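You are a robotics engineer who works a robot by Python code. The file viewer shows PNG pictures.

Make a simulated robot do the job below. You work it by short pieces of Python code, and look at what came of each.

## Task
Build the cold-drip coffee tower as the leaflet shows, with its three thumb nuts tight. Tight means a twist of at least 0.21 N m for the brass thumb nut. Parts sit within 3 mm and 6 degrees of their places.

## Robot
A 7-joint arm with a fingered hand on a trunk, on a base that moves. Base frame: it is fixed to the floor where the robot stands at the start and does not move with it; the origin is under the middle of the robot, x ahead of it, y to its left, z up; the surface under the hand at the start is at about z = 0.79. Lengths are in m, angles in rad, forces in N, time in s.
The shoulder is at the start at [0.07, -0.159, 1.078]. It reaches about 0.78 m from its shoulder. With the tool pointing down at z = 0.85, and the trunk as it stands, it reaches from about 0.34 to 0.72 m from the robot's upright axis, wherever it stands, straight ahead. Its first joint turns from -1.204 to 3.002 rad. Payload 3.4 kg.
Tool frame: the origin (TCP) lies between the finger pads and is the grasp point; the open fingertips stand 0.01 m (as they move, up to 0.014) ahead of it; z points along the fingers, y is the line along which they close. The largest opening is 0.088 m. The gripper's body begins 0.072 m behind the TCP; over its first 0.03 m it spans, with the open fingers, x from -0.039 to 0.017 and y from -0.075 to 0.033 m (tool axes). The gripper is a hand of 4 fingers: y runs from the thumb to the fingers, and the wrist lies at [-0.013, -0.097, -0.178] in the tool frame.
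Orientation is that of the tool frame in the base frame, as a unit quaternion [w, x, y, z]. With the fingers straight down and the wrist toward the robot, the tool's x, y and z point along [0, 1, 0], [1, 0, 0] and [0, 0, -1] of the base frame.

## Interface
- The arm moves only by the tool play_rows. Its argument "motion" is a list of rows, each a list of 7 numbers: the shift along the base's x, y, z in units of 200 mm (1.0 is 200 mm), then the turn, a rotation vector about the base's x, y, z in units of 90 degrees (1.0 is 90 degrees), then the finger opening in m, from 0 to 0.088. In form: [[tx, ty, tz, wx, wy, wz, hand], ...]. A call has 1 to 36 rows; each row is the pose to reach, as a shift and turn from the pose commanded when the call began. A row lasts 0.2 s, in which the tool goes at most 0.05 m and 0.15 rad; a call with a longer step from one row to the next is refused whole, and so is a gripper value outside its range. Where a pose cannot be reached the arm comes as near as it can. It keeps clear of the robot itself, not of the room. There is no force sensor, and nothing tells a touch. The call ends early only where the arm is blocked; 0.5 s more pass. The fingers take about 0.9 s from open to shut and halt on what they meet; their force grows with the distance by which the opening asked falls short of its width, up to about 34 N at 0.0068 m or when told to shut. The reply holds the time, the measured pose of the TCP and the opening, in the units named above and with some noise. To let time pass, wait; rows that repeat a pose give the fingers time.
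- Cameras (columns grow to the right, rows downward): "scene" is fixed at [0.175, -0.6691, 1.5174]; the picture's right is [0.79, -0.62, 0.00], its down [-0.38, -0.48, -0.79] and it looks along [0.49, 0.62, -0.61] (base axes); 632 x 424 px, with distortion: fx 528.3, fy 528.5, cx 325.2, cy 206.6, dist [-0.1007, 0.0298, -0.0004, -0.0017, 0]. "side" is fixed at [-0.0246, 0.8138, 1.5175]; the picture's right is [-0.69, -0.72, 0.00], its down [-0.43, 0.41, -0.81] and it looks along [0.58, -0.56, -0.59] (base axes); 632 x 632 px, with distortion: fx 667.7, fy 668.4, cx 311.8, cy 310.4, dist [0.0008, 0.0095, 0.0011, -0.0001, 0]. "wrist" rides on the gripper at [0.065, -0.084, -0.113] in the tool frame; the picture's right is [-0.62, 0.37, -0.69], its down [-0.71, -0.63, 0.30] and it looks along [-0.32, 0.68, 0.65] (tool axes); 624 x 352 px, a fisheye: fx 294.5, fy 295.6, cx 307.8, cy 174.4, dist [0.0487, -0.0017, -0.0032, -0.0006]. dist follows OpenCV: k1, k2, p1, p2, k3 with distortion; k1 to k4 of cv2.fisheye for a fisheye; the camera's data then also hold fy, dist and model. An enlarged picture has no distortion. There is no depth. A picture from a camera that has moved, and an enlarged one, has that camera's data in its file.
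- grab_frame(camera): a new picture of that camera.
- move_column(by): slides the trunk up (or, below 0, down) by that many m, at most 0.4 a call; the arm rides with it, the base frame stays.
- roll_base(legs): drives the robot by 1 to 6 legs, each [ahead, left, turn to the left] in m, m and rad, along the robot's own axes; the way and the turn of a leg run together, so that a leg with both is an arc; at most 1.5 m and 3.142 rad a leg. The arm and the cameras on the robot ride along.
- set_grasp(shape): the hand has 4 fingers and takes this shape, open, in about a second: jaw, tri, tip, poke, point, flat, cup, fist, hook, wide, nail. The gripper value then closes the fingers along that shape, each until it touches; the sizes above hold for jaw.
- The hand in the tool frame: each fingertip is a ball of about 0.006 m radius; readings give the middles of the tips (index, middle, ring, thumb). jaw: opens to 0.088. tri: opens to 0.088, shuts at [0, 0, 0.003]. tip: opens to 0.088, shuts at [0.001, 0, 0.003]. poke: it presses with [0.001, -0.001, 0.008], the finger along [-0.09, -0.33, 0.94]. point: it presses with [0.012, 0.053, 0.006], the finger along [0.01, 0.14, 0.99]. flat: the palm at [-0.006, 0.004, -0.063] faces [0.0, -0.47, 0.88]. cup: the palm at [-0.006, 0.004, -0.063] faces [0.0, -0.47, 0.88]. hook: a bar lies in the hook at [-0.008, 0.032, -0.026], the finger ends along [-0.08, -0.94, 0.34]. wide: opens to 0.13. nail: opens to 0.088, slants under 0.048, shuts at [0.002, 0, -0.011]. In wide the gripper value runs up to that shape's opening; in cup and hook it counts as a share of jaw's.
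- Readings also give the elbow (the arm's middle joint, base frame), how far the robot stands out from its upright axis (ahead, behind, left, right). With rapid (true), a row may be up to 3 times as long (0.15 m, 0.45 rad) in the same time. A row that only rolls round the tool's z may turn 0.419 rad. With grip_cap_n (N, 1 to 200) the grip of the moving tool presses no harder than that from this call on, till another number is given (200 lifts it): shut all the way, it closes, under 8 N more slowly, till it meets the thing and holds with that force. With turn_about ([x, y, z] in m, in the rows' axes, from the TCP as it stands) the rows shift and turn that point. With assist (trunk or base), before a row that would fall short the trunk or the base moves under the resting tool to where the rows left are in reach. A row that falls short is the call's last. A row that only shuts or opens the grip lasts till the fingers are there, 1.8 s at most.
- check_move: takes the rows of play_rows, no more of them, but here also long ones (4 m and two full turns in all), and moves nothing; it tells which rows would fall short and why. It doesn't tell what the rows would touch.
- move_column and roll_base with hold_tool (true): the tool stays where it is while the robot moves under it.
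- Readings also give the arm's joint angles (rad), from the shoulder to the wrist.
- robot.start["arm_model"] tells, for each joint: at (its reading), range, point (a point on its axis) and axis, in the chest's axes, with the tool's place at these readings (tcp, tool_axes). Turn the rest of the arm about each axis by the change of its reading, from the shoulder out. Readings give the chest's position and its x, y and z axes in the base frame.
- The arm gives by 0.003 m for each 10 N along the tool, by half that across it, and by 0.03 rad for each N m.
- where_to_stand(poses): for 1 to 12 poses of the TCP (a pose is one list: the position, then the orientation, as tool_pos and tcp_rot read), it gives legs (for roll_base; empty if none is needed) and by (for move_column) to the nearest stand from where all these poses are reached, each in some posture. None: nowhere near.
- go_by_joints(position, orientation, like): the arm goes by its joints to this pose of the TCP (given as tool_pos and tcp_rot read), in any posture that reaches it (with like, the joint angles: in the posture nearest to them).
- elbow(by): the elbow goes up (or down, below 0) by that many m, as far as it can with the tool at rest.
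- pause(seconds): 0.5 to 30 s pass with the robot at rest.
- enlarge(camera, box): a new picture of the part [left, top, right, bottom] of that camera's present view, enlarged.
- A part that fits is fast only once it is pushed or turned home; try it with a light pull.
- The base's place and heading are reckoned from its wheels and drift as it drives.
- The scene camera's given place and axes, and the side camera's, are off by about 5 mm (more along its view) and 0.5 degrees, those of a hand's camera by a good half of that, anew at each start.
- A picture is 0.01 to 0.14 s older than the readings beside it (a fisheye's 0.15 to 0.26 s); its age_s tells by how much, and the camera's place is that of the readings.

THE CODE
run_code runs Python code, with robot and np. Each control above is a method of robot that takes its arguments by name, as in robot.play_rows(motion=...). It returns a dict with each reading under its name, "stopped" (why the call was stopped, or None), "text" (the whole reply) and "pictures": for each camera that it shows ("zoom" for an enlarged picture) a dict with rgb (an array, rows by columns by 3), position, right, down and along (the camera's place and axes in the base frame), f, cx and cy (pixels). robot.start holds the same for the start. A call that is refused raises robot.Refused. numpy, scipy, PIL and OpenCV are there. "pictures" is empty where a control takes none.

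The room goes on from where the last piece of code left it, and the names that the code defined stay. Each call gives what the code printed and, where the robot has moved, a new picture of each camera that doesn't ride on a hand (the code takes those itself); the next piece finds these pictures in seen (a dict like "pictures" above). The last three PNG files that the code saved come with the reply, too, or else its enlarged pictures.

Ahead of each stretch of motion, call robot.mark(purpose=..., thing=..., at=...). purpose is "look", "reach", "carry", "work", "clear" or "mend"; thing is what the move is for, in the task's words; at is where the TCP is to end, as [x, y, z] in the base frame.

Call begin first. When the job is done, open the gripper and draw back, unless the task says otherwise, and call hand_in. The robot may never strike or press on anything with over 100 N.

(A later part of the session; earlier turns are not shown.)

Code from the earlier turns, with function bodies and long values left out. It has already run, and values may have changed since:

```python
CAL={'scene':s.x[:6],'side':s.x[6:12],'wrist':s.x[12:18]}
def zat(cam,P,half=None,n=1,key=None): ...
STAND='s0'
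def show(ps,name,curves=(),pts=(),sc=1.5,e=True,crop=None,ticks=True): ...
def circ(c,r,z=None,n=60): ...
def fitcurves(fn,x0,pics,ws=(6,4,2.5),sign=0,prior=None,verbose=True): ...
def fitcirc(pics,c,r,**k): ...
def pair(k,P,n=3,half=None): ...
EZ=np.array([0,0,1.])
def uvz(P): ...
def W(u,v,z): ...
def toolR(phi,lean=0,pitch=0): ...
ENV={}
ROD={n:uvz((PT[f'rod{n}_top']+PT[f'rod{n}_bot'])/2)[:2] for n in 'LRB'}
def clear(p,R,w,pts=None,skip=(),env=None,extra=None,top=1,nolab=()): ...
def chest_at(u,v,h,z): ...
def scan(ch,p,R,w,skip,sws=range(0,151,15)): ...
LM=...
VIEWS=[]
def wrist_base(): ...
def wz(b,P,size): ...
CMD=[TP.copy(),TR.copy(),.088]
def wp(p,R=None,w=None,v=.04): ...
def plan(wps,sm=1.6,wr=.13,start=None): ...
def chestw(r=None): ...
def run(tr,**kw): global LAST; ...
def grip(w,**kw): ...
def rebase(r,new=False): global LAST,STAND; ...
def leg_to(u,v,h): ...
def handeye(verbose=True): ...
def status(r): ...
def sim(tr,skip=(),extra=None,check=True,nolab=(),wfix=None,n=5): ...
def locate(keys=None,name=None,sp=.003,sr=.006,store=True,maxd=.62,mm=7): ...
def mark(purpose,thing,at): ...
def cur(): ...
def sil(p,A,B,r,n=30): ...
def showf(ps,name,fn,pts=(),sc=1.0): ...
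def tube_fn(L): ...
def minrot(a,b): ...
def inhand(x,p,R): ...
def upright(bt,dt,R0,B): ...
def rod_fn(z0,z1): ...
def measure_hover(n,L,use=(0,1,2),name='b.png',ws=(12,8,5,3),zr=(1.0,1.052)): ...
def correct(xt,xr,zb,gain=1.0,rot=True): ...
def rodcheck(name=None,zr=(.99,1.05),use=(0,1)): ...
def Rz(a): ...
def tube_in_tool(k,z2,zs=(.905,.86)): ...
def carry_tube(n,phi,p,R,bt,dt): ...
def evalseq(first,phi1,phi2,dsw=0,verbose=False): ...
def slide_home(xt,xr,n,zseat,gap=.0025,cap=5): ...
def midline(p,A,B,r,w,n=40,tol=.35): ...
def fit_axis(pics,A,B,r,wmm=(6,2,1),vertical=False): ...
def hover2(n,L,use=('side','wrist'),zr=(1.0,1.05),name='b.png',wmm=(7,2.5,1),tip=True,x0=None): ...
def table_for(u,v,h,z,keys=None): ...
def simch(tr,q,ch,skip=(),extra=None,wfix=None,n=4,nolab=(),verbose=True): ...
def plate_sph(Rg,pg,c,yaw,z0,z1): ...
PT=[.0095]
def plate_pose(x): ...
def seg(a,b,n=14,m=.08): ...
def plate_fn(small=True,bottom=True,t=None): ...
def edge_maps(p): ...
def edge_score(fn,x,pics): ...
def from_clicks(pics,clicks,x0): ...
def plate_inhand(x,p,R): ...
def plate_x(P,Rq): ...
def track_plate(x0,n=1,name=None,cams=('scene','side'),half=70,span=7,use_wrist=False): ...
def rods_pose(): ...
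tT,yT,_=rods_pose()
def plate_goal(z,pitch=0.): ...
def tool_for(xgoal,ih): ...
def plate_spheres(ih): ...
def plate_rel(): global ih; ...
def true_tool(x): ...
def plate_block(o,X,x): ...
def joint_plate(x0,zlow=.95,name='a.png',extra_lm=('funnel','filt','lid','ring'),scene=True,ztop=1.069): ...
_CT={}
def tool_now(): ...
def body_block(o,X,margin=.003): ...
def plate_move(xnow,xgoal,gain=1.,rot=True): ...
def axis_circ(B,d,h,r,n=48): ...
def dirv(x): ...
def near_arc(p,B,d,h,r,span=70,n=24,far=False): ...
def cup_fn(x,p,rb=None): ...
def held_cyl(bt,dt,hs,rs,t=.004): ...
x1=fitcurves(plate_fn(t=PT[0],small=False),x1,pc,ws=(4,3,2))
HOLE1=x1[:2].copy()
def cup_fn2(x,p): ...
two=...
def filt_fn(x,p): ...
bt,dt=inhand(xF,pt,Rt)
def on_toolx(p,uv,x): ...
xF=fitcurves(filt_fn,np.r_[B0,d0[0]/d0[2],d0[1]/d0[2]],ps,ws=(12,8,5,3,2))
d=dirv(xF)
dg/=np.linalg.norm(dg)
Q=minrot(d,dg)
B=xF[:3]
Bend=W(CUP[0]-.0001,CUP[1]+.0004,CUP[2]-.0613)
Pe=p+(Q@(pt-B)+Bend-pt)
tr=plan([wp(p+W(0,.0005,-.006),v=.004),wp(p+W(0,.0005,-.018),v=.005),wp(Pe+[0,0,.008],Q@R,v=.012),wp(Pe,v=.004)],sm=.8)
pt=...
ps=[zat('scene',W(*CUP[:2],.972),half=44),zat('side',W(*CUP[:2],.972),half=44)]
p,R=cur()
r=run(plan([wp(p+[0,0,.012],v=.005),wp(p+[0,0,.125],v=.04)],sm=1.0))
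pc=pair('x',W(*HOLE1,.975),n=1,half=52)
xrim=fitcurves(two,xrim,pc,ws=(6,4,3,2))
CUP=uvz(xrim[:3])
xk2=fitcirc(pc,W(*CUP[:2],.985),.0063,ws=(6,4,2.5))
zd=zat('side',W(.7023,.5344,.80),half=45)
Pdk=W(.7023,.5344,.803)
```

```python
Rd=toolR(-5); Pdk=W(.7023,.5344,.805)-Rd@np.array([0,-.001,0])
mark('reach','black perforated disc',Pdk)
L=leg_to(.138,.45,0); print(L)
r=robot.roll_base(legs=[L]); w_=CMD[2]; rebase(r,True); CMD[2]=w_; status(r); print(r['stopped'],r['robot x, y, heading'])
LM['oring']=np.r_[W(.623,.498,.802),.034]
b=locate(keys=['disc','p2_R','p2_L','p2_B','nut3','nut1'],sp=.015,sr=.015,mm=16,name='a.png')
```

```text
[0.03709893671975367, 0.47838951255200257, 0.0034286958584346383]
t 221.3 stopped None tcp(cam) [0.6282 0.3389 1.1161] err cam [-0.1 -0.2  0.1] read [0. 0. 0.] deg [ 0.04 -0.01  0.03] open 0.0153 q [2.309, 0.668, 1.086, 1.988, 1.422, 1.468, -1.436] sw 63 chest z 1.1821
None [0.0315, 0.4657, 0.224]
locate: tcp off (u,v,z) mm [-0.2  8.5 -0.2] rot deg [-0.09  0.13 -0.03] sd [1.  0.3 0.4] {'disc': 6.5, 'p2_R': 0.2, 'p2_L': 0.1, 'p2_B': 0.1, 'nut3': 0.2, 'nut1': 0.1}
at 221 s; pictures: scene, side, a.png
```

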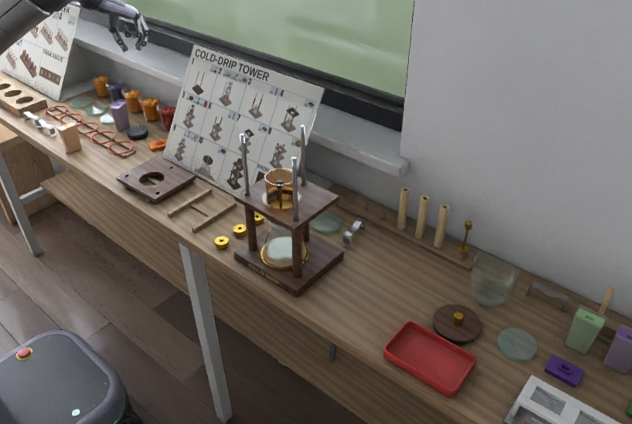

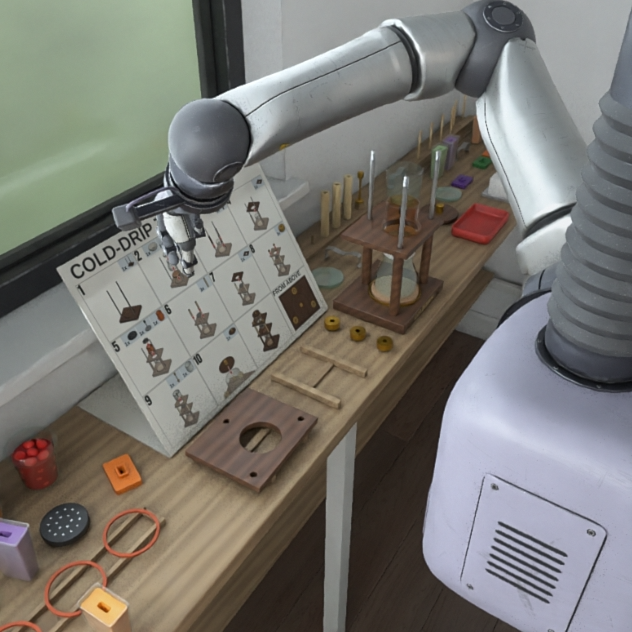

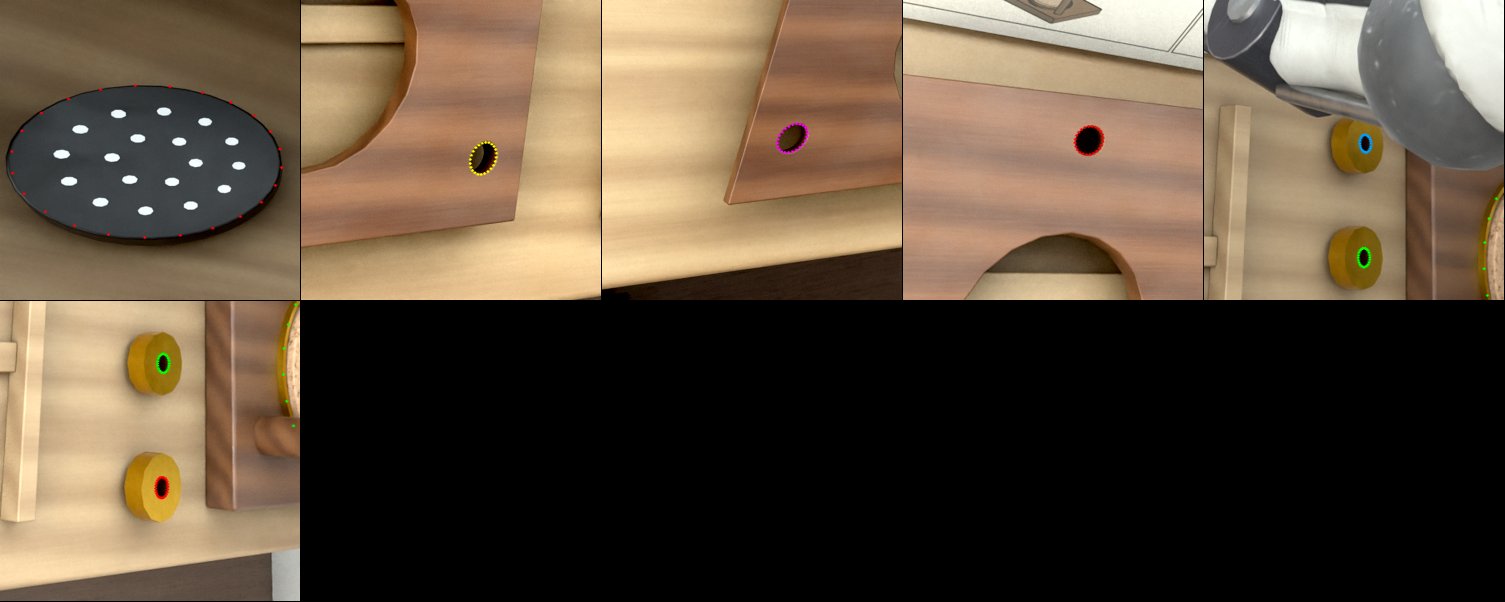

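```python
LM.pop('oring'); handeye(); _CT.clear()
p,R=cur(); print(uvz(p))
t1=plan([wp(W(.675,.49,1.02),Rd,w=.072,v=.045),wp(Pdk+[0,0,.10],v=.045),wp(Pdk+[0,0,.024],v=.03)],sm=1.4)
t2=[(Pdk,Rd,.072)]
if sim(t1+t2,skip=('disc',),n=8):
    r=run(t1); print(r['fingertips'])
    b=locate(keys=['disc','p2_L','p2_B'],store=False); pt,Rt=b['tool']; print('true - goal',np.round(uvz(pt-Pdk)*1e3,1))
    tips=np.array(r['fingertips'])@Rt.T+pt
    show([zat('scene',Pdk+[0,0,.01],half=36),zat('side',Pdk+[0,0,.01],half=70),wz(b,Pdk,.06)],'b.png',pts=list(tips),curves=[circ(LM['disc'][:3],LM['disc'][3],n=48)],sc=1)
```

```text
wrist [-0.001   0.001   0.0027 -0.0004 -0.0014 -0.0015] glob [ 0.0007 -0.0003  0.0014] s3 [-0.0025  0.0075 -0.0035] sd [0.9 0.5 0.8 1.  1.3 0.8]
   77.4 [ 0.   0.3 -0. ] [-0.04 -0.05 -0.19]
   145.5 [ 1.1  2.  -0.9] [-0.03  0.06 -0.03]
   147.8 [0.4 0.2 2.2] [-0.07  0.08 -0.04]
   221.3 [ 0.6  0.2 -0.3] [-0.08  0.11 -0.01]
[0.6276 0.3478 1.116 ]
12 rows; hand [(0.0045, 'table', 'middle', 11), (0.0064, 'fruit', 'index', 8), (0.0072, 'berries', 'middle', 9), (0.013, 'oring', 'thumb', 11), (0.0344, 'purple', 'palm', 11), (0.0452, 'olid', 'ring', 11), (0.0857, 'sill', 'middle', 7), (0.1073, 'leaf', 'middle', 3)] arm (0.148, 'table', 11) q [ 1.51 -0.03  0.91  1.18  0.97  0.89 -1.39] sw 60 e 0.0 limit margin 0.37 (2, 11)
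check: every row is in reach
t 223.9 stopped None tcp(cam) [0.703  0.5352 0.8279] err cam [-0.3  0.9 -1.1] read [ 0.7  0.4 -1.6] deg [-0.05  0.14 -0.13] open 0.0727 q [1.566, -0.007, 0.923, 1.232, 1.007, 0.915, -1.4] sw 59 chest z 1.1847
[[0.0064, 0.0421, 0.0025], [-0.0072, 0.0411, 0.0046], [-0.0212, -0.0065, -0.047], [-0.0005, -0.0433, 0.0029]]
locate: tcp off (u,v,z) mm [ 1.  -2.   1.7] rot deg [-0.04 -0.06 -0.01] sd [0.9 1.  1.5] {'disc': 0.2}
true - goal [ 0.6 -1.1 24.6]
at 224 s; pictures: scene, side, b.png
```

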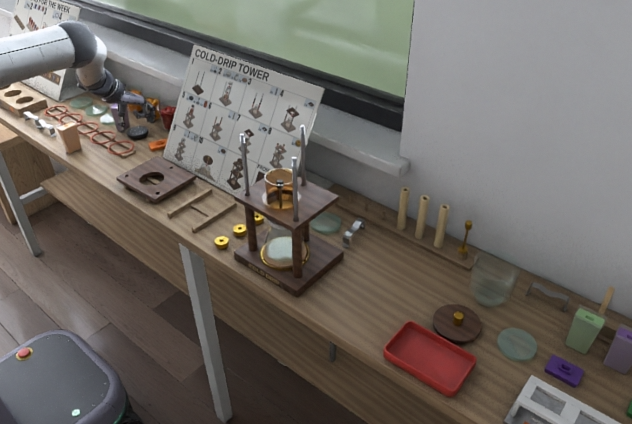

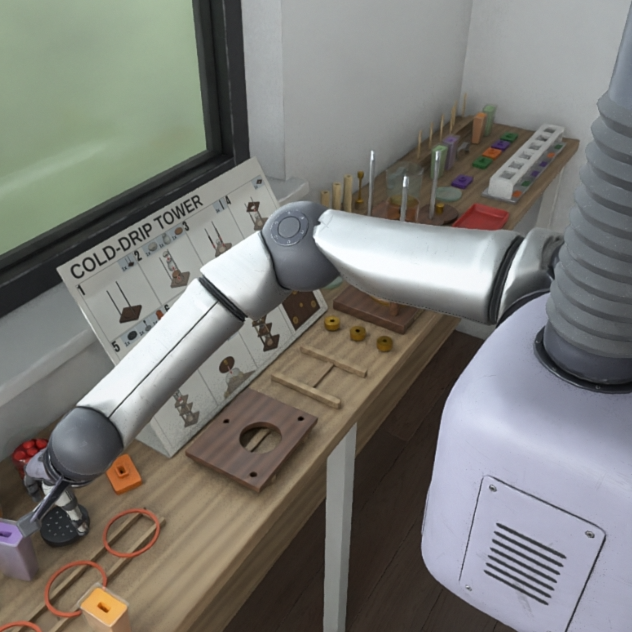

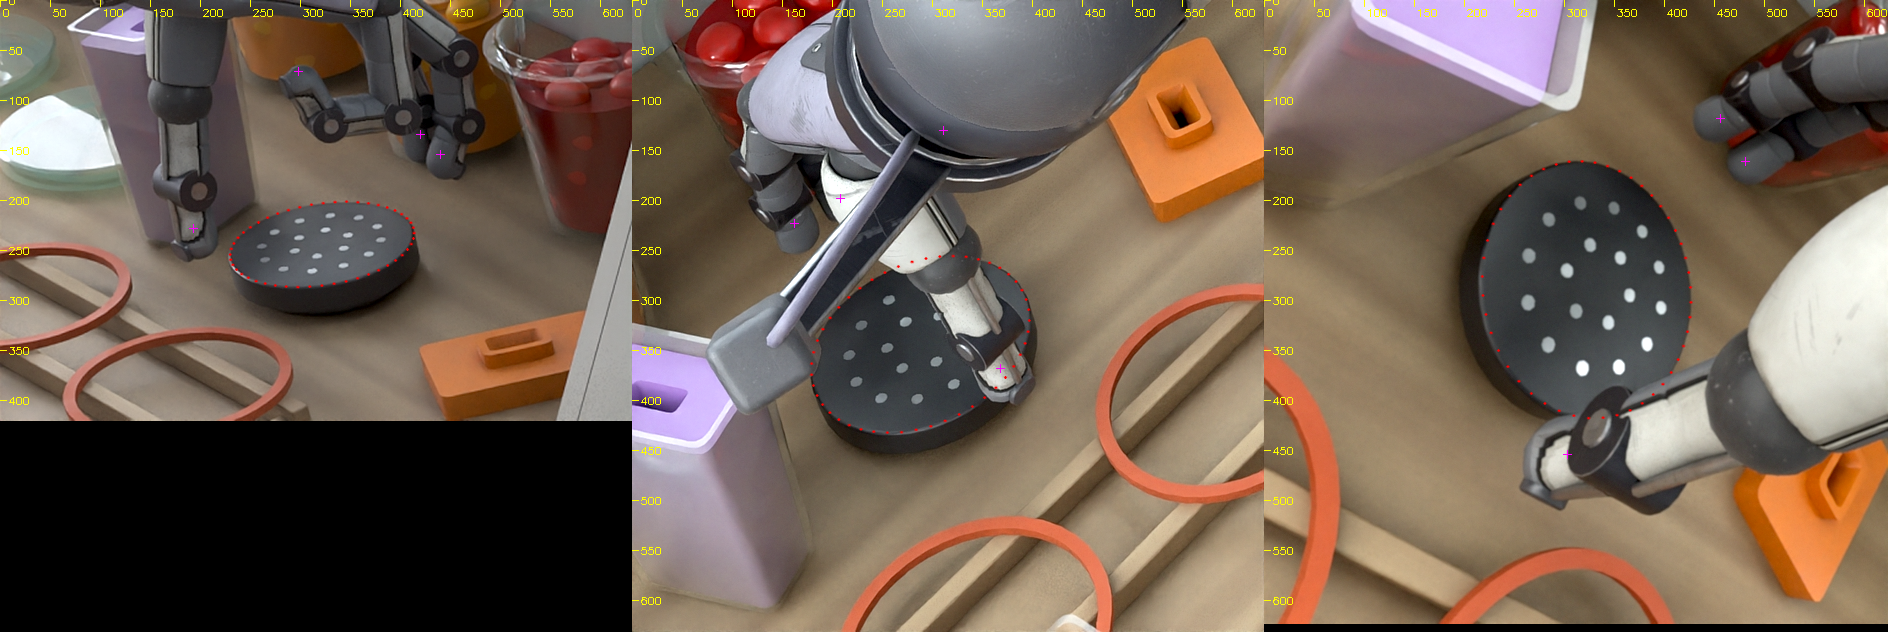

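```python
Pg=Pdk+W(-.0003,.0006,0.0)
run(plan([wp(Pg,w=.069,v=.01)],sm=.8))
r=grip(0.0,grip_cap_n=6); print(r['fingertips'])
DISC=LM.pop('disc'); ENV.pop('disc')
mark('carry','black perforated disc',W(*tT,1.006))
r=run(plan([wp(Pg+[0,0,.008],v=.005),wp(Pg+[0,0,.035],v=.015)],sm=.8)); print(r['fingertips'])
pt,Rt=tool_now(); b=wrist_base()
ps=[zat('scene',pt-[0,0,.005],half=30),zat('side',pt-[0,0,.005],half=52),wz(b,pt,.05)]
def disc_fn(x,p):   # x[:3] = centre of the top face
    B=x[:3]; d=dirv(x); return [axis_circ(B,d,0,.029,60),near_arc(p,B,d,-.009,.029,span=75)]
x0=np.r_[DISC[:2],DISC[2]+.035,0,0]
showf(ps,'a.png',lambda p:disc_fn(x0,p),sc=1)
```

```text
t 225.3 stopped None tcp(cam) [0.7024 0.5367 0.8037] err cam [-0.6  1.7 -1.3] read [ 0.   2.7 -0.8] deg [-0.06  0.2  -0.24] open 0.0682 q [1.508, -0.038, 0.901, 1.166, 0.981, 0.885, -1.386] sw 59 chest z 1.1847
t 227.0 stopped None tcp(cam) [0.7024 0.5363 0.8038] err cam [-0.6  1.4 -1.2] read [-0.1  2.4 -0.6] deg [-0.07  0.2  -0.25] open 0.0532 q [1.508, -0.037, 0.901, 1.168, 0.981, 0.885, -1.386] sw 59 chest z 1.1847
[[0.0075, 0.0346, 0.0027], [-0.0083, 0.033, 0.003], [-0.0218, -0.0066, -0.0509], [-0.0003, -0.0322, 0.0031]]
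t 228.5 stopped None tcp(cam) [0.7018 0.5362 0.8386] err cam [-1.1  1.3 -1.4] read [-0.   1.3 -1.6] deg [-0.07  0.06 -0.15] open 0.0532 q [1.597, -0.002, 0.927, 1.262, 1.026, 0.927, -1.398] sw 58 chest z 1.1847
[[0.0073, 0.0343, 0.0021], [-0.0083, 0.033, 0.003], [-0.0209, -0.0045, -0.0547], [-0.0003, -0.0322, 0.0031]]
at 228 s; pictures: scene, side, a.png
```

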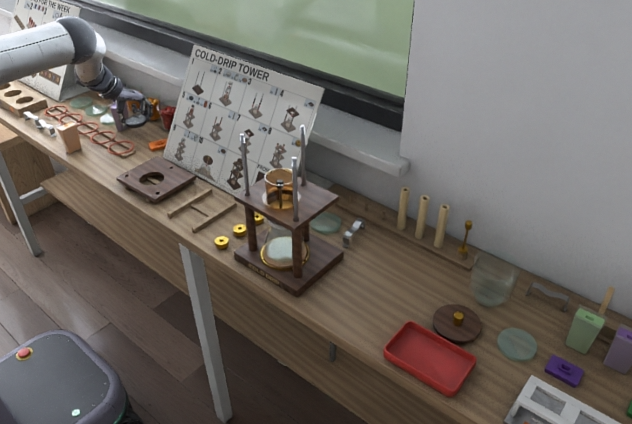

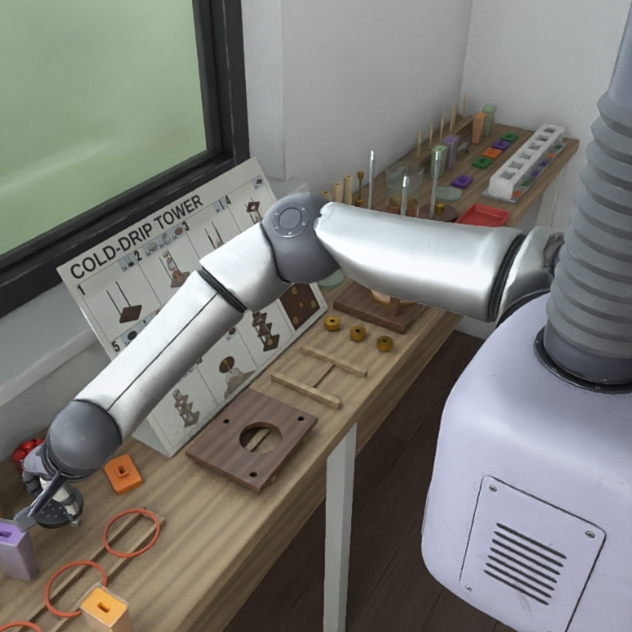

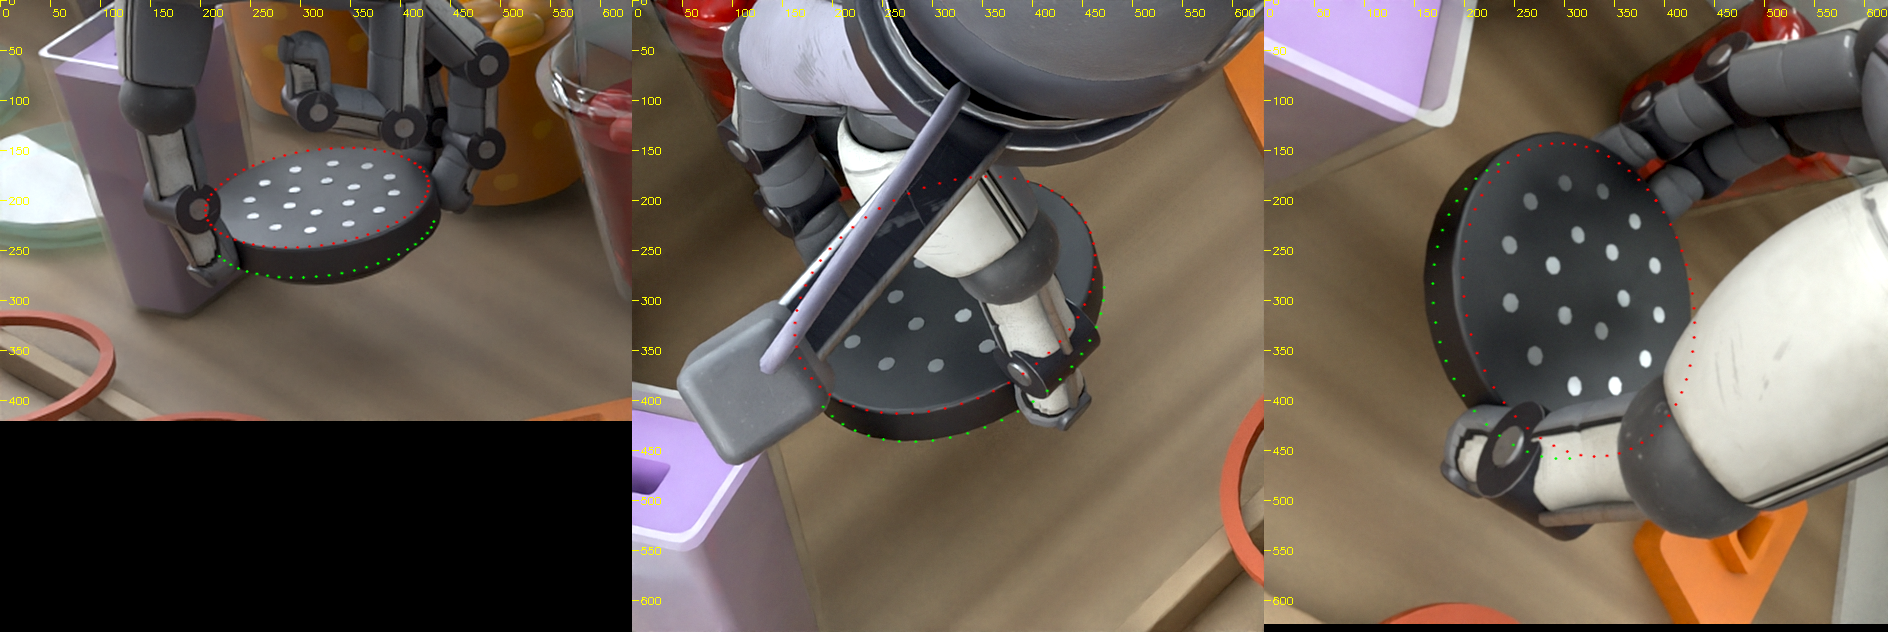

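```python
xD=fitcurves(disc_fn,x0,ps[2:],ws=(14,9,5,3,2)); bt,dt=inhand(xD,pt,Rt); print(bt,dt)
c=uvz(chestw()[0]); print(c)
Pc=W(c[0]+.462,c[1]-.067,1.125); _,Rh=upright(bt,dt,toolR(-28),Pc)
HS=held_cyl(bt,dt,[-.004,-.01],[.029,.025])
p,R=cur(); tr=plan([wp(p+[0,0,.09],v=.04),wp(W(.66,.49,1.04),v=.045),wp(Pc,Rh,v=.04)],sm=1.4)
if sim(tr,extra=HS,wfix=.058,n=6):
    r=run(tr)
    L=leg_to(.125,-.07,0); print(L)
    r=robot.roll_base(legs=[L]); w_=CMD[2]; rebase(r,True); CMD[2]=w_; CAL[STAND]=CAL['s2'].copy(); status(r); print(r['stopped'],r['robot x, y, heading'],r['fingertips'])
    b=locate(keys=['nut1','nut2','nut3','cuprim','lid','l1o','p2_R'],sp=.015,sr=.015,mm=14,name='a.png')
```

```text
fit [ 0.5686  0.6774  0.8392 -0.0465 -0.0386] med 0.43 n 75
[ 0.0004  0.0012 -0.0006] [-0.0335 -0.0519 -0.9981]
[0.1352 0.4542 1.1862]
11 rows; hand [(0.011, 'fruit', 'middle', 0), (0.0117, 'berries', 'middle', 0), (0.0279, 'purple', 'held', 0), (0.0475, 'oring', 'thumb', 0), (0.0476, 'table', 'held', 0), (0.0566, 'olid', 'held', 0)] arm (0.185, 'leaf', 0) q [ 2.34  0.59  1.14  1.99  1.57  1.5  -1.38] sw 60 e 0.0 limit margin 0.42 (2, 0)
check: every row is in reach
t 231.1 stopped None tcp(cam) [0.5946 0.3863 1.124 ] err cam [-2.7 -0.8 -1. ] read [-1.3 -0.3 -0.7] deg [ 0.06 -0.03 -0.1 ] open 0.0534 q [2.325, 0.593, 1.157, 1.995, 1.567, 1.518, -1.382] sw 61 chest z 1.183
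[-0.009284594183330701, -0.5276121022804576, 0.00014787474015617863]
t 234.6 stopped None tcp(cam) [ 0.5851 -0.1495  1.1232] err cam [-0.6  0.8 -0.9] read [0. 0. 0.] deg [ 0.13  0.07 -0.  ] open 0.0527 q [2.323, 0.592, 1.157, 1.991, 1.569, 1.518, -1.386] sw 61 chest z 1.184
None [0.1393, -0.0542, 0.222] [[0.0073, 0.0343, 0.0021], [-0.0083, 0.033, 0.003], [-0.0209, -0.0045, -0.0547], [-0.0006, -0.0319, 0.0021]]
locate: tcp off (u,v,z) mm [ 10.2 -11.4   5.2] rot deg [2.21 1.43 0.58] sd [0.6 0.6 0.4] {'nut1': 2.4, 'nut2': 0.3, 'nut3': 1.7, 'cuprim': 0.2, 'l1o': 0.1}
at 235 s; pictures: scene, side, a.png
```

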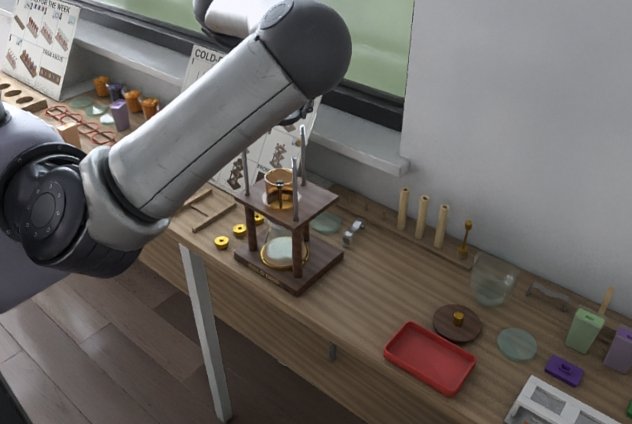

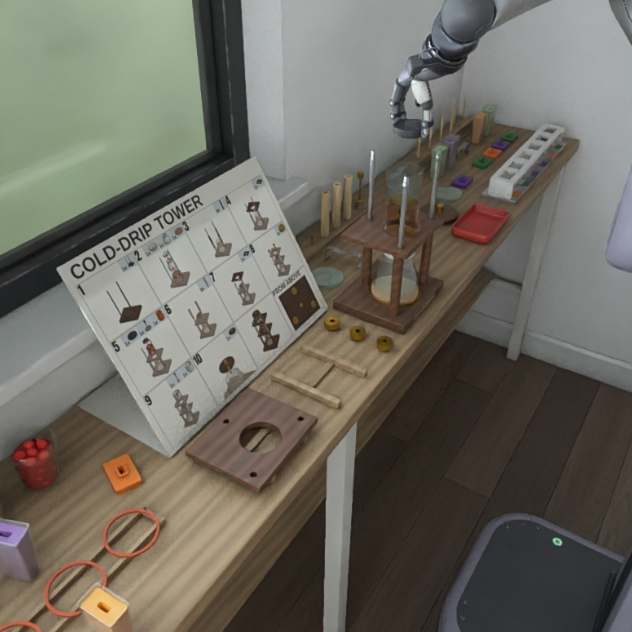

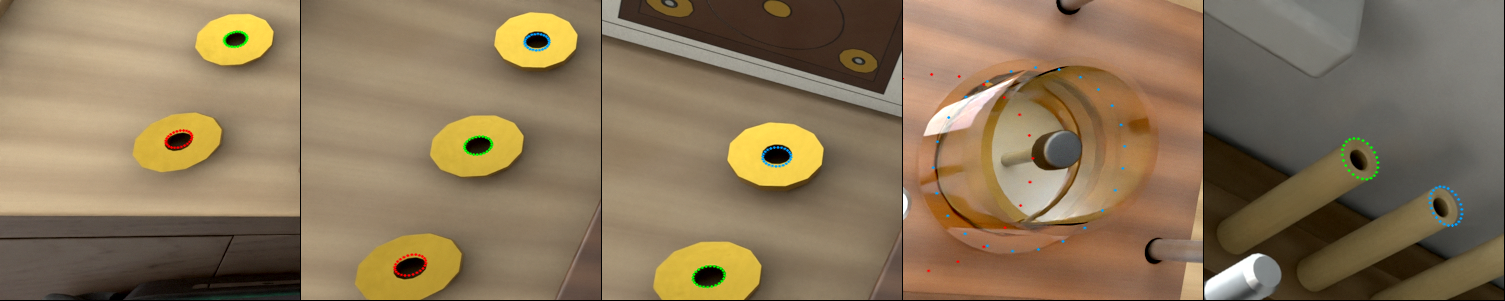

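```python
VIEWS.pop(); CUPLM=LM.pop('cuprim')
b=locate(keys=['nut1','nut3','l1o','l2o','lid','p2_B','p2_R'],sp=.012,sr=.008,mm=12,name='a.png')
```

```text
locate: tcp off (u,v,z) mm [2.7 3.2 1.1] rot deg [-0.15  0.25  0.02] sd [1.3 1.2 0.6] {'nut1': 0.1, 'nut3': 0.1, 'l1o': 0.1, 'l2o': 0.1}
at 235 s; pictures: a.png
```

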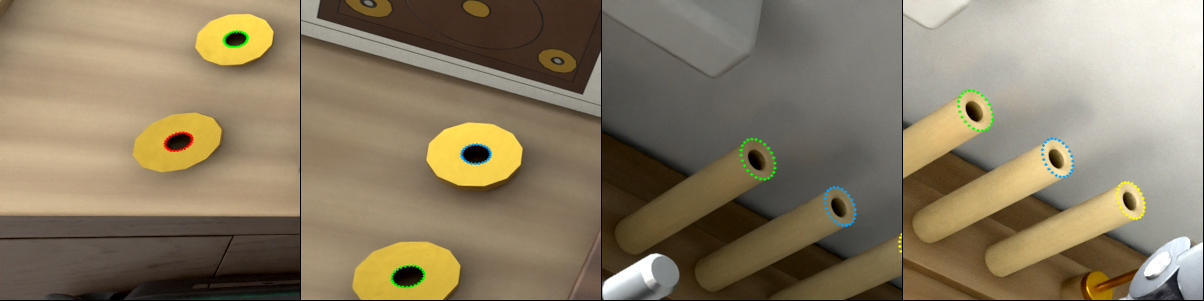

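```python
handeye(); _CT.clear()
b=locate(keys=['nut1','nut3','l1o'],store=False)
pc=pair('x',W(*HOLE1,.97),n=1,half=60); zc=wz(b,W(*HOLE1,.97),.075)
x1=fitcurves(lambda x,p:[c for i,c in enumerate(plate_fn(t=PT[0],small=False)(x,p)) if i!=4],x1,pc,ws=(5,3,2)); print(np.degrees(x1[3:]))
def fl(y,p):
    p['loc']=y; return [c for i,c in enumerate(plate_fn(t=PT[0],bottom=False)(x1,p)) if i!=4]+sum([sil(p,W(*ROD[k],.96),W(*ROD[k],1.05),.004,20) for k in 'LRB'],[])
y=fitcurves(fl,b['loc'],[zc],ws=(8,5,3,2),prior=lambda y:np.r_[(y[:3]-b['loc'][:3])/.002,(y[3:]-b['loc'][3:])/.004]); zc['loc']=y
zk=wz(dict(b,loc=y),W(*CUP[:2],.98),.03)
kn=lambda x,p:sil(p,np.r_[x[:2],.976],np.r_[x[:2],.9845],.0065,12)+[near_arc(p,np.r_[x[:2],.9753],EZ,0,.0065,span=70),near_arc(p,np.r_[x[:2],.9855],EZ,0,.0063,span=70,far=True)]+sil(p,np.r_[x[:2],.94],np.r_[x[:2],.968],.0022,12)
xk3=fitcurves(kn,xk2[:2],[pc[0],zk],ws=(8,5,3,2)); print('filter axis',uvz([*xk3,0]),'cup',CUP,'rods',tT,'plate',x1[:3])
showf([pc[0],zc,zk],'a.png',lambda p:kn(xk3,p)+two(xrim,p)+plate_fn(t=PT[0],bottom=False)(x1,p),sc=1)
```

```text
wrist [-0.001   0.001   0.0026 -0.0004 -0.0013 -0.0015] glob [ 0.0007 -0.0002  0.0013] s4 [ 0.0018  0.0023 -0.0005] sd [0.9 0.5 0.8 1.  0.9 0.9]
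   145.5 [ 1.   2.  -0.9] [-0.02  0.05 -0.03]
   147.8 [0.4 0.2 2.2] [-0.07  0.08 -0.04]
   221.3 [ 0.6  0.2 -0.4] [-0.08  0.11 -0.01]
   234.6 [1.8 0.8 0.9] [-0.14  0.24 -0.05]
locate: tcp off (u,v,z) mm [0.9 0.3 0.9] rot deg [-0.1   0.18 -0.04] sd [1.3 1.2 0.6] {'nut1': 0.1, 'nut3': 0.0, 'l1o': 0.1}
fit [ 0.5867 -0.1369  0.9457  0.0052 -0.0009 -0.0014] med 0.28 n 233
[ 0.2991 -0.0511 -0.0776]
fit [-0.0013  0.001   0.0004 -0.0021 -0.0029 -0.0007] med 0.26 n 241
fit [ 0.5996 -0.005 ] med 0.48 n 186
filter axis [ 0.5839 -0.1361  0.    ] cup [ 0.5853 -0.1365  0.996 ] rods [ 0.5869 -0.1372] plate [ 0.5867 -0.1369  0.9457]
at 235 s; pictures: a.png
```

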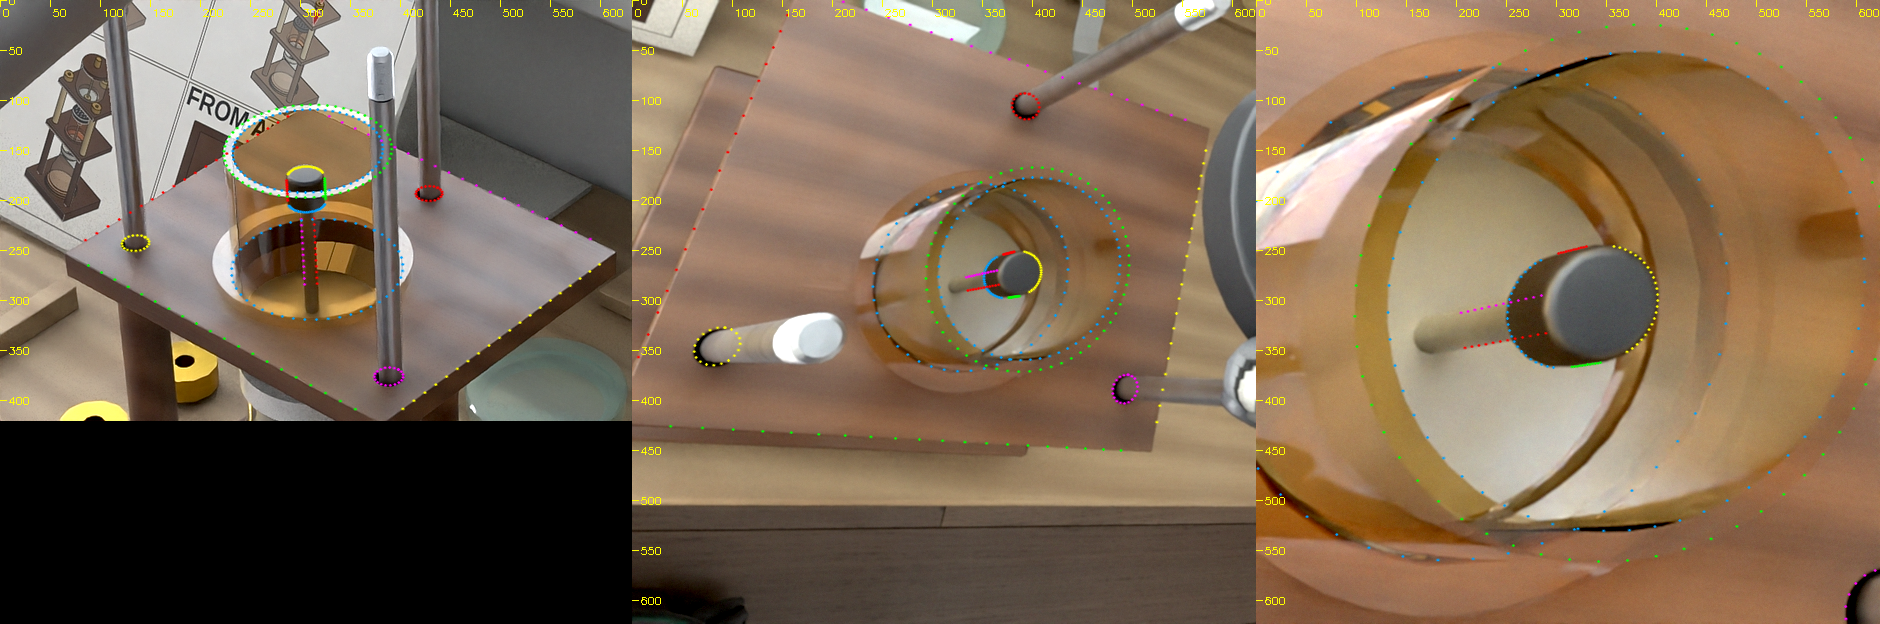

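```python
bt=np.array([.0004,.0010,-.0008]); dt=np.array([-.01,-.015,-1.]); dt/=np.linalg.norm(dt)
Ph,Rh=upright(bt,dt,toolR(-28),W(*CUP[:2],CUP[2]+.014+.009))
tr=plan([wp([Ph[0],Ph[1],1.10],Rh,v=.02),wp(Ph+[0,0,.02],v=.03),wp(Ph,v=.012)],sm=1.0)
if sim(tr,extra=HS,wfix=.058,n=6):
    r=run(tr); print(r['fingertips'])
    pt,Rt=tool_now(); B0=pt+Rt@bt
    ps=[zat('scene',B0-[0,0,.012],half=44),zat('side',B0-[0,0,.012],half=44)]
    xD=fitcurves(disc_fn,np.r_[B0,0,0],ps,ws=(14,9,5,3,2)); print('disc top - cup rim',np.round((uvz(xD[:3])-CUP)*1e3,1),np.degrees(uvz([xD[3],xD[4],0])))
    showf(ps,'a.png',lambda p:disc_fn(xD,p)+two(xrim,p),sc=1.5)
```

```text
7 rows; hand [(0.0069, 'cup', 'held', 6), (0.0161, 'rodB', 'index', 4), (0.0261, 'rodL', 'thumb', 5), (0.0273, 'rodR', 'ring', 6), (0.0579, 'plate1', 'held', 6), (0.0765, 'tB', 'index', 6)] arm (0.094, 'rodL', 6) q [ 2.15  0.52  1.01  2.11  1.3   1.39 -1.1 ] sw 59 e 0.0001 limit margin 0.41 (4, 6)
check: every row is in reach
t 236.5 stopped None tcp(cam) [ 0.5819 -0.1348  1.0181] err cam [-2.3  1.6 -0.1] read [-1.3  1.4  0.3] deg [-0.06  0.23 -0.15] open 0.0534 q [2.164, 0.515, 1.009, 2.108, 1.316, 1.384, -1.091] sw 58 chest z 1.1835
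[[0.0073, 0.0343, 0.0021], [-0.0083, 0.033, 0.003], [-0.0209, -0.0045, -0.0547], [0.0013, -0.032, 0.0028]]
fit [ 0.5987 -0.0037  1.0205 -0.0088  0.0021] med 0.5 n 149
disc top - cup rim [-1.9  1.9 24.6] [-0.4655  0.2286  0.    ]
at 237 s; pictures: scene, side, a.png
```

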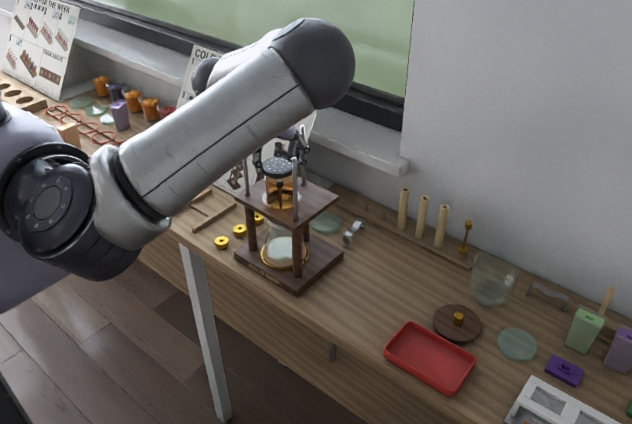

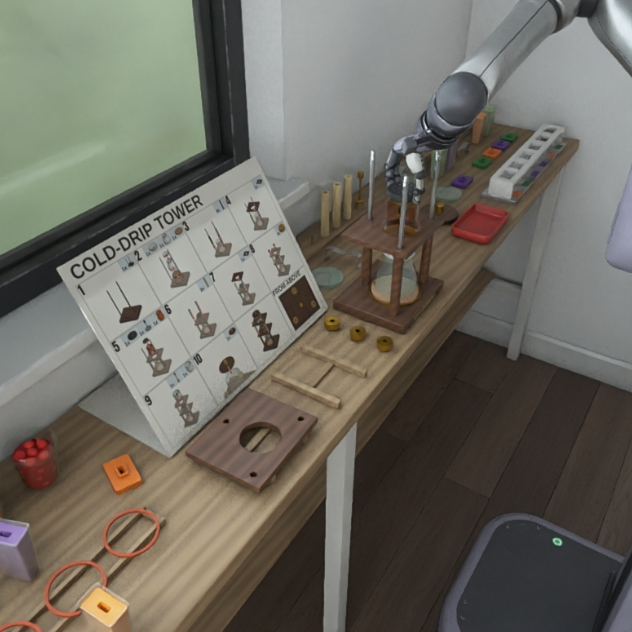

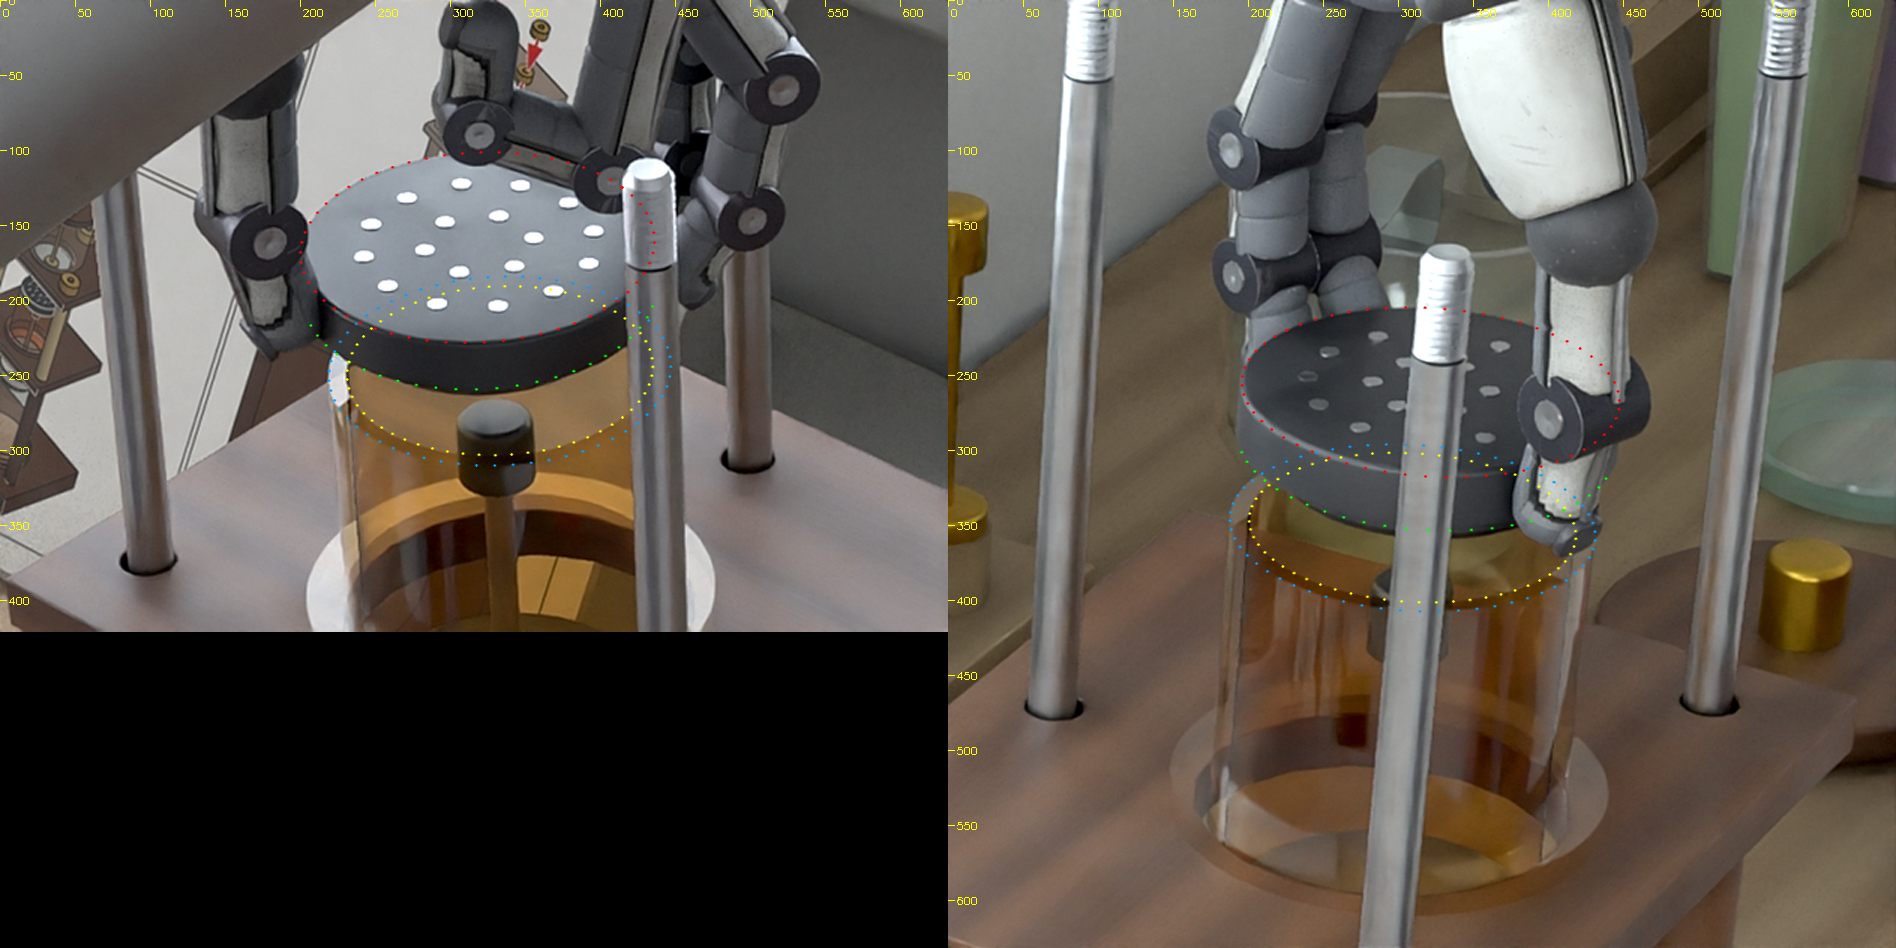

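```python
def disc_fn(x,p):
    B=x[:3]; d=dirv(x); return [axis_circ(B,d,0,.029,60),near_arc(p,B,d,-.0098,.029,span=65)]
p,R=cur(); dlt=W(.0019,-.0019,-.009)
r=run(plan([wp(p+dlt,v=.004)],sm=.8))
ps=[zat('scene',xD[:3]-[0,0,.018],half=44),zat('side',xD[:3]-[0,0,.018],half=44)]
xD=fitcurves(disc_fn,np.r_[xD[:3]+dlt,xD[3:]],ps,ws=(12,8,5,3,2)); print('disc top - cup rim',np.round((uvz(xD[:3])-CUP)*1e3,1),np.degrees(uvz([xD[3],xD[4],0])))
showf(ps,'a.png',lambda p:disc_fn(xD,p)+two(xrim,p),sc=1.5)
```

```text
t 237.7 stopped None tcp(cam) [ 0.5858 -0.1382  1.0088] err cam [-0.3  0.1 -0.4] read [0.6 0.5 1. ] deg [-0.05  0.2  -0.12] open 0.0521 q [2.149, 0.513, 0.991, 2.101, 1.292, 1.37, -1.084] sw 58 chest z 1.1835
fit [ 0.6023 -0.0062  1.0125  0.0135 -0.0054] med 0.49 n 157
disc top - cup rim [ 1.  -1.3 16.5] [ 0.6888 -0.4702  0.    ]
at 238 s; pictures: scene, side, a.png
```

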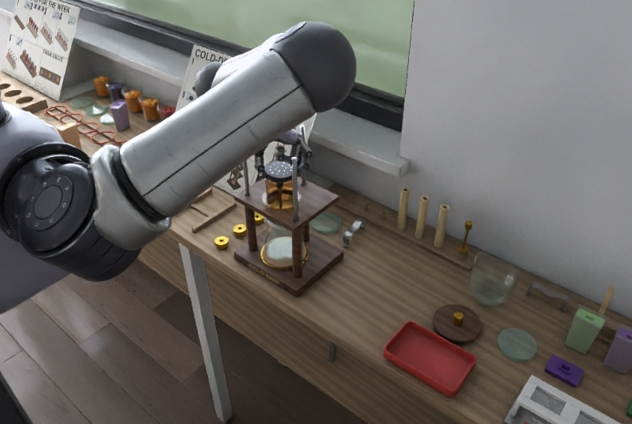

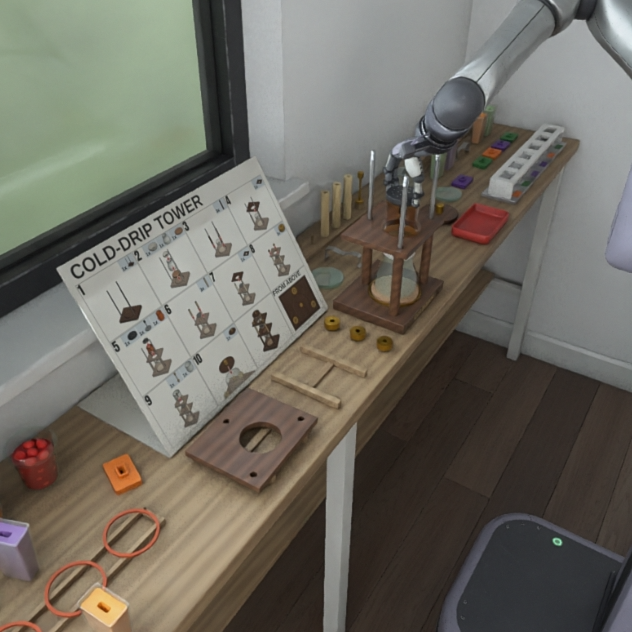

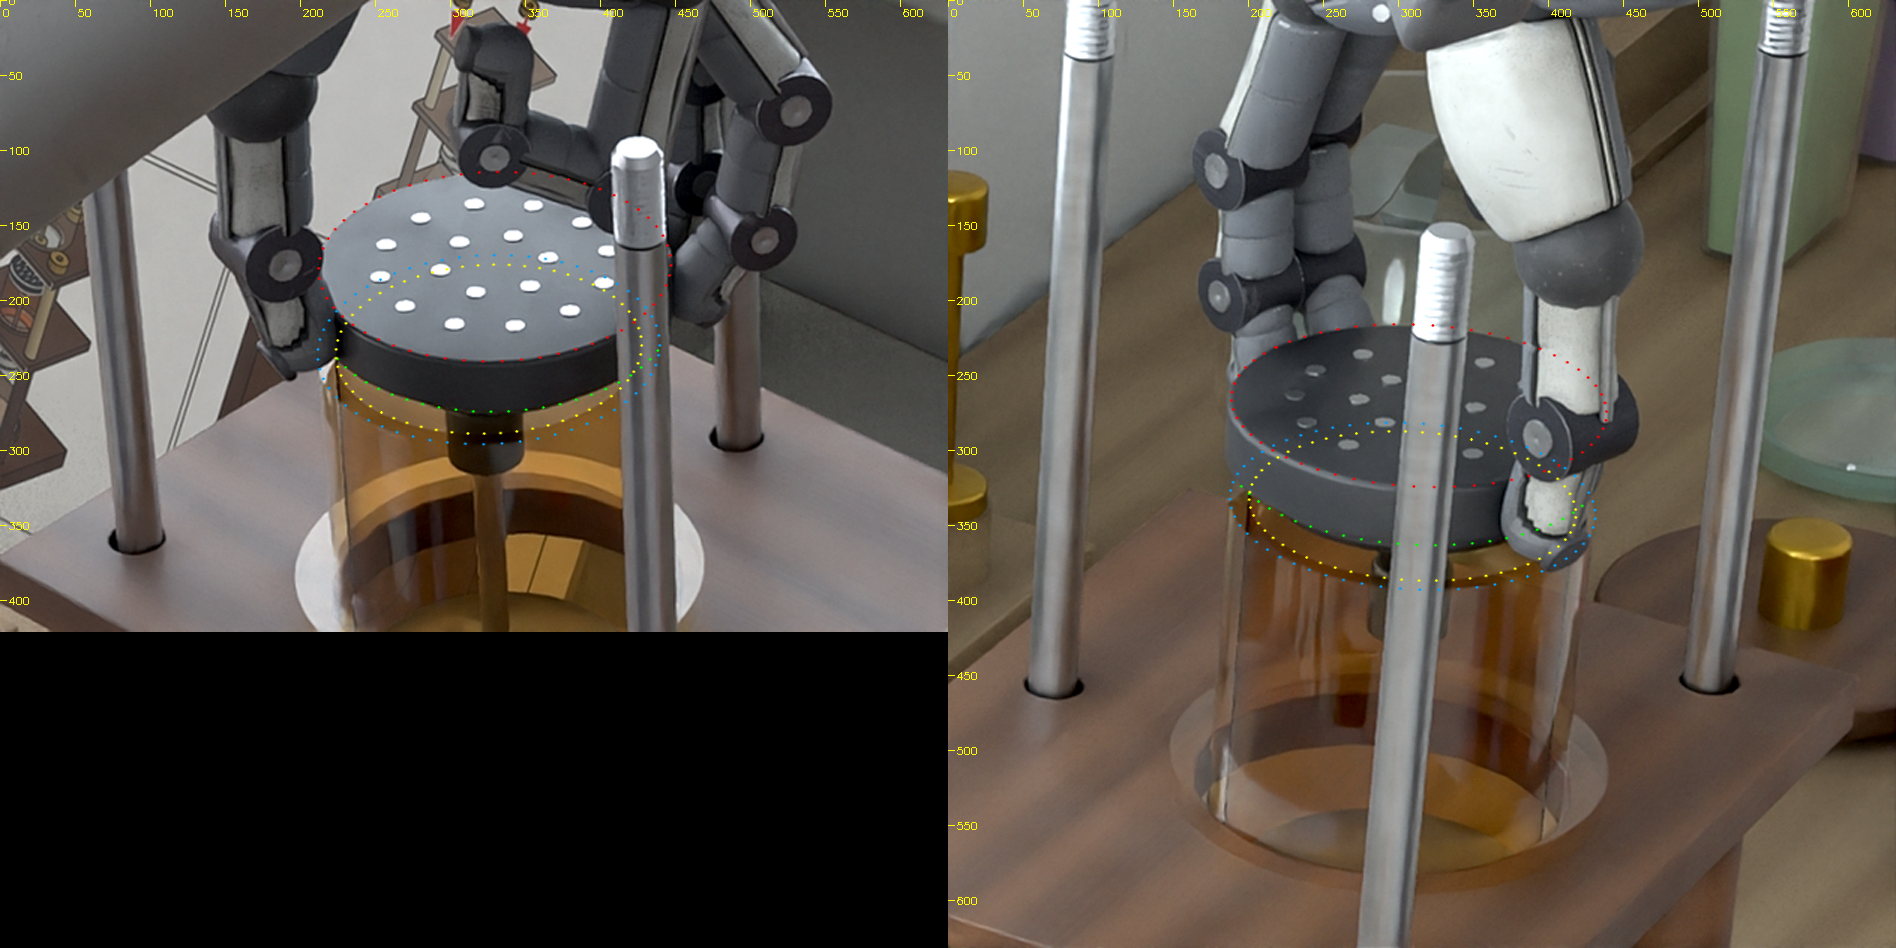

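```python
p,R=cur(); d1=W(-.0007,.0009,-.0015); dlt=W(-.0007,.0009,-.0063)
r=run(plan([wp(p+d1,v=.0015),wp(p+dlt,v=.002)],sm=.6)); print(r['fingertips'])
ps=[zat('scene',W(*CUP[:2],.98),half=44),zat('side',W(*CUP[:2],.98),half=44)]
xD=fitcurves(disc_fn,np.r_[xD[:3]+dlt,xD[3:]],ps,ws=(12,8,5,3,2)); print('disc top - cup rim',np.round((uvz(xD[:3])-CUP)*1e3,1),np.degrees(uvz([xD[3],xD[4],0])))
def cupbody(x,p): return sil(p,np.r_[x[:2],.957],np.r_[x[:2],.985],.0285,16)+[near_arc(p,np.r_[x[:2],.9497],EZ,0,.035,span=130,n=40)]
showf(ps,'a.png',lambda p:disc_fn(xD,p)+cupbody(xrim,p),sc=1.5)
```

```text
t 239.0 stopped None tcp(cam) [ 0.5856 -0.1356  1.0023] err cam [ 0.1  1.8 -0.6] read [-0.3  2.2  0.2] deg [-0.05  0.29 -0.23] open 0.0521 q [2.135, 0.503, 0.984, 2.101, 1.278, 1.363, -1.065] sw 58 chest z 1.1836
[[0.0073, 0.0343, 0.0021], [-0.0083, 0.033, 0.003], [-0.0209, -0.0045, -0.0547], [0.0006, -0.0318, 0.0021]]
fit [ 0.6006 -0.0053  1.0055  0.0165 -0.0009] med 0.52 n 156
disc top - cup rim [-0.4 -0.1  9.6] [ 0.9108 -0.2597  0.    ]
at 239 s; pictures: scene, side, a.png
```

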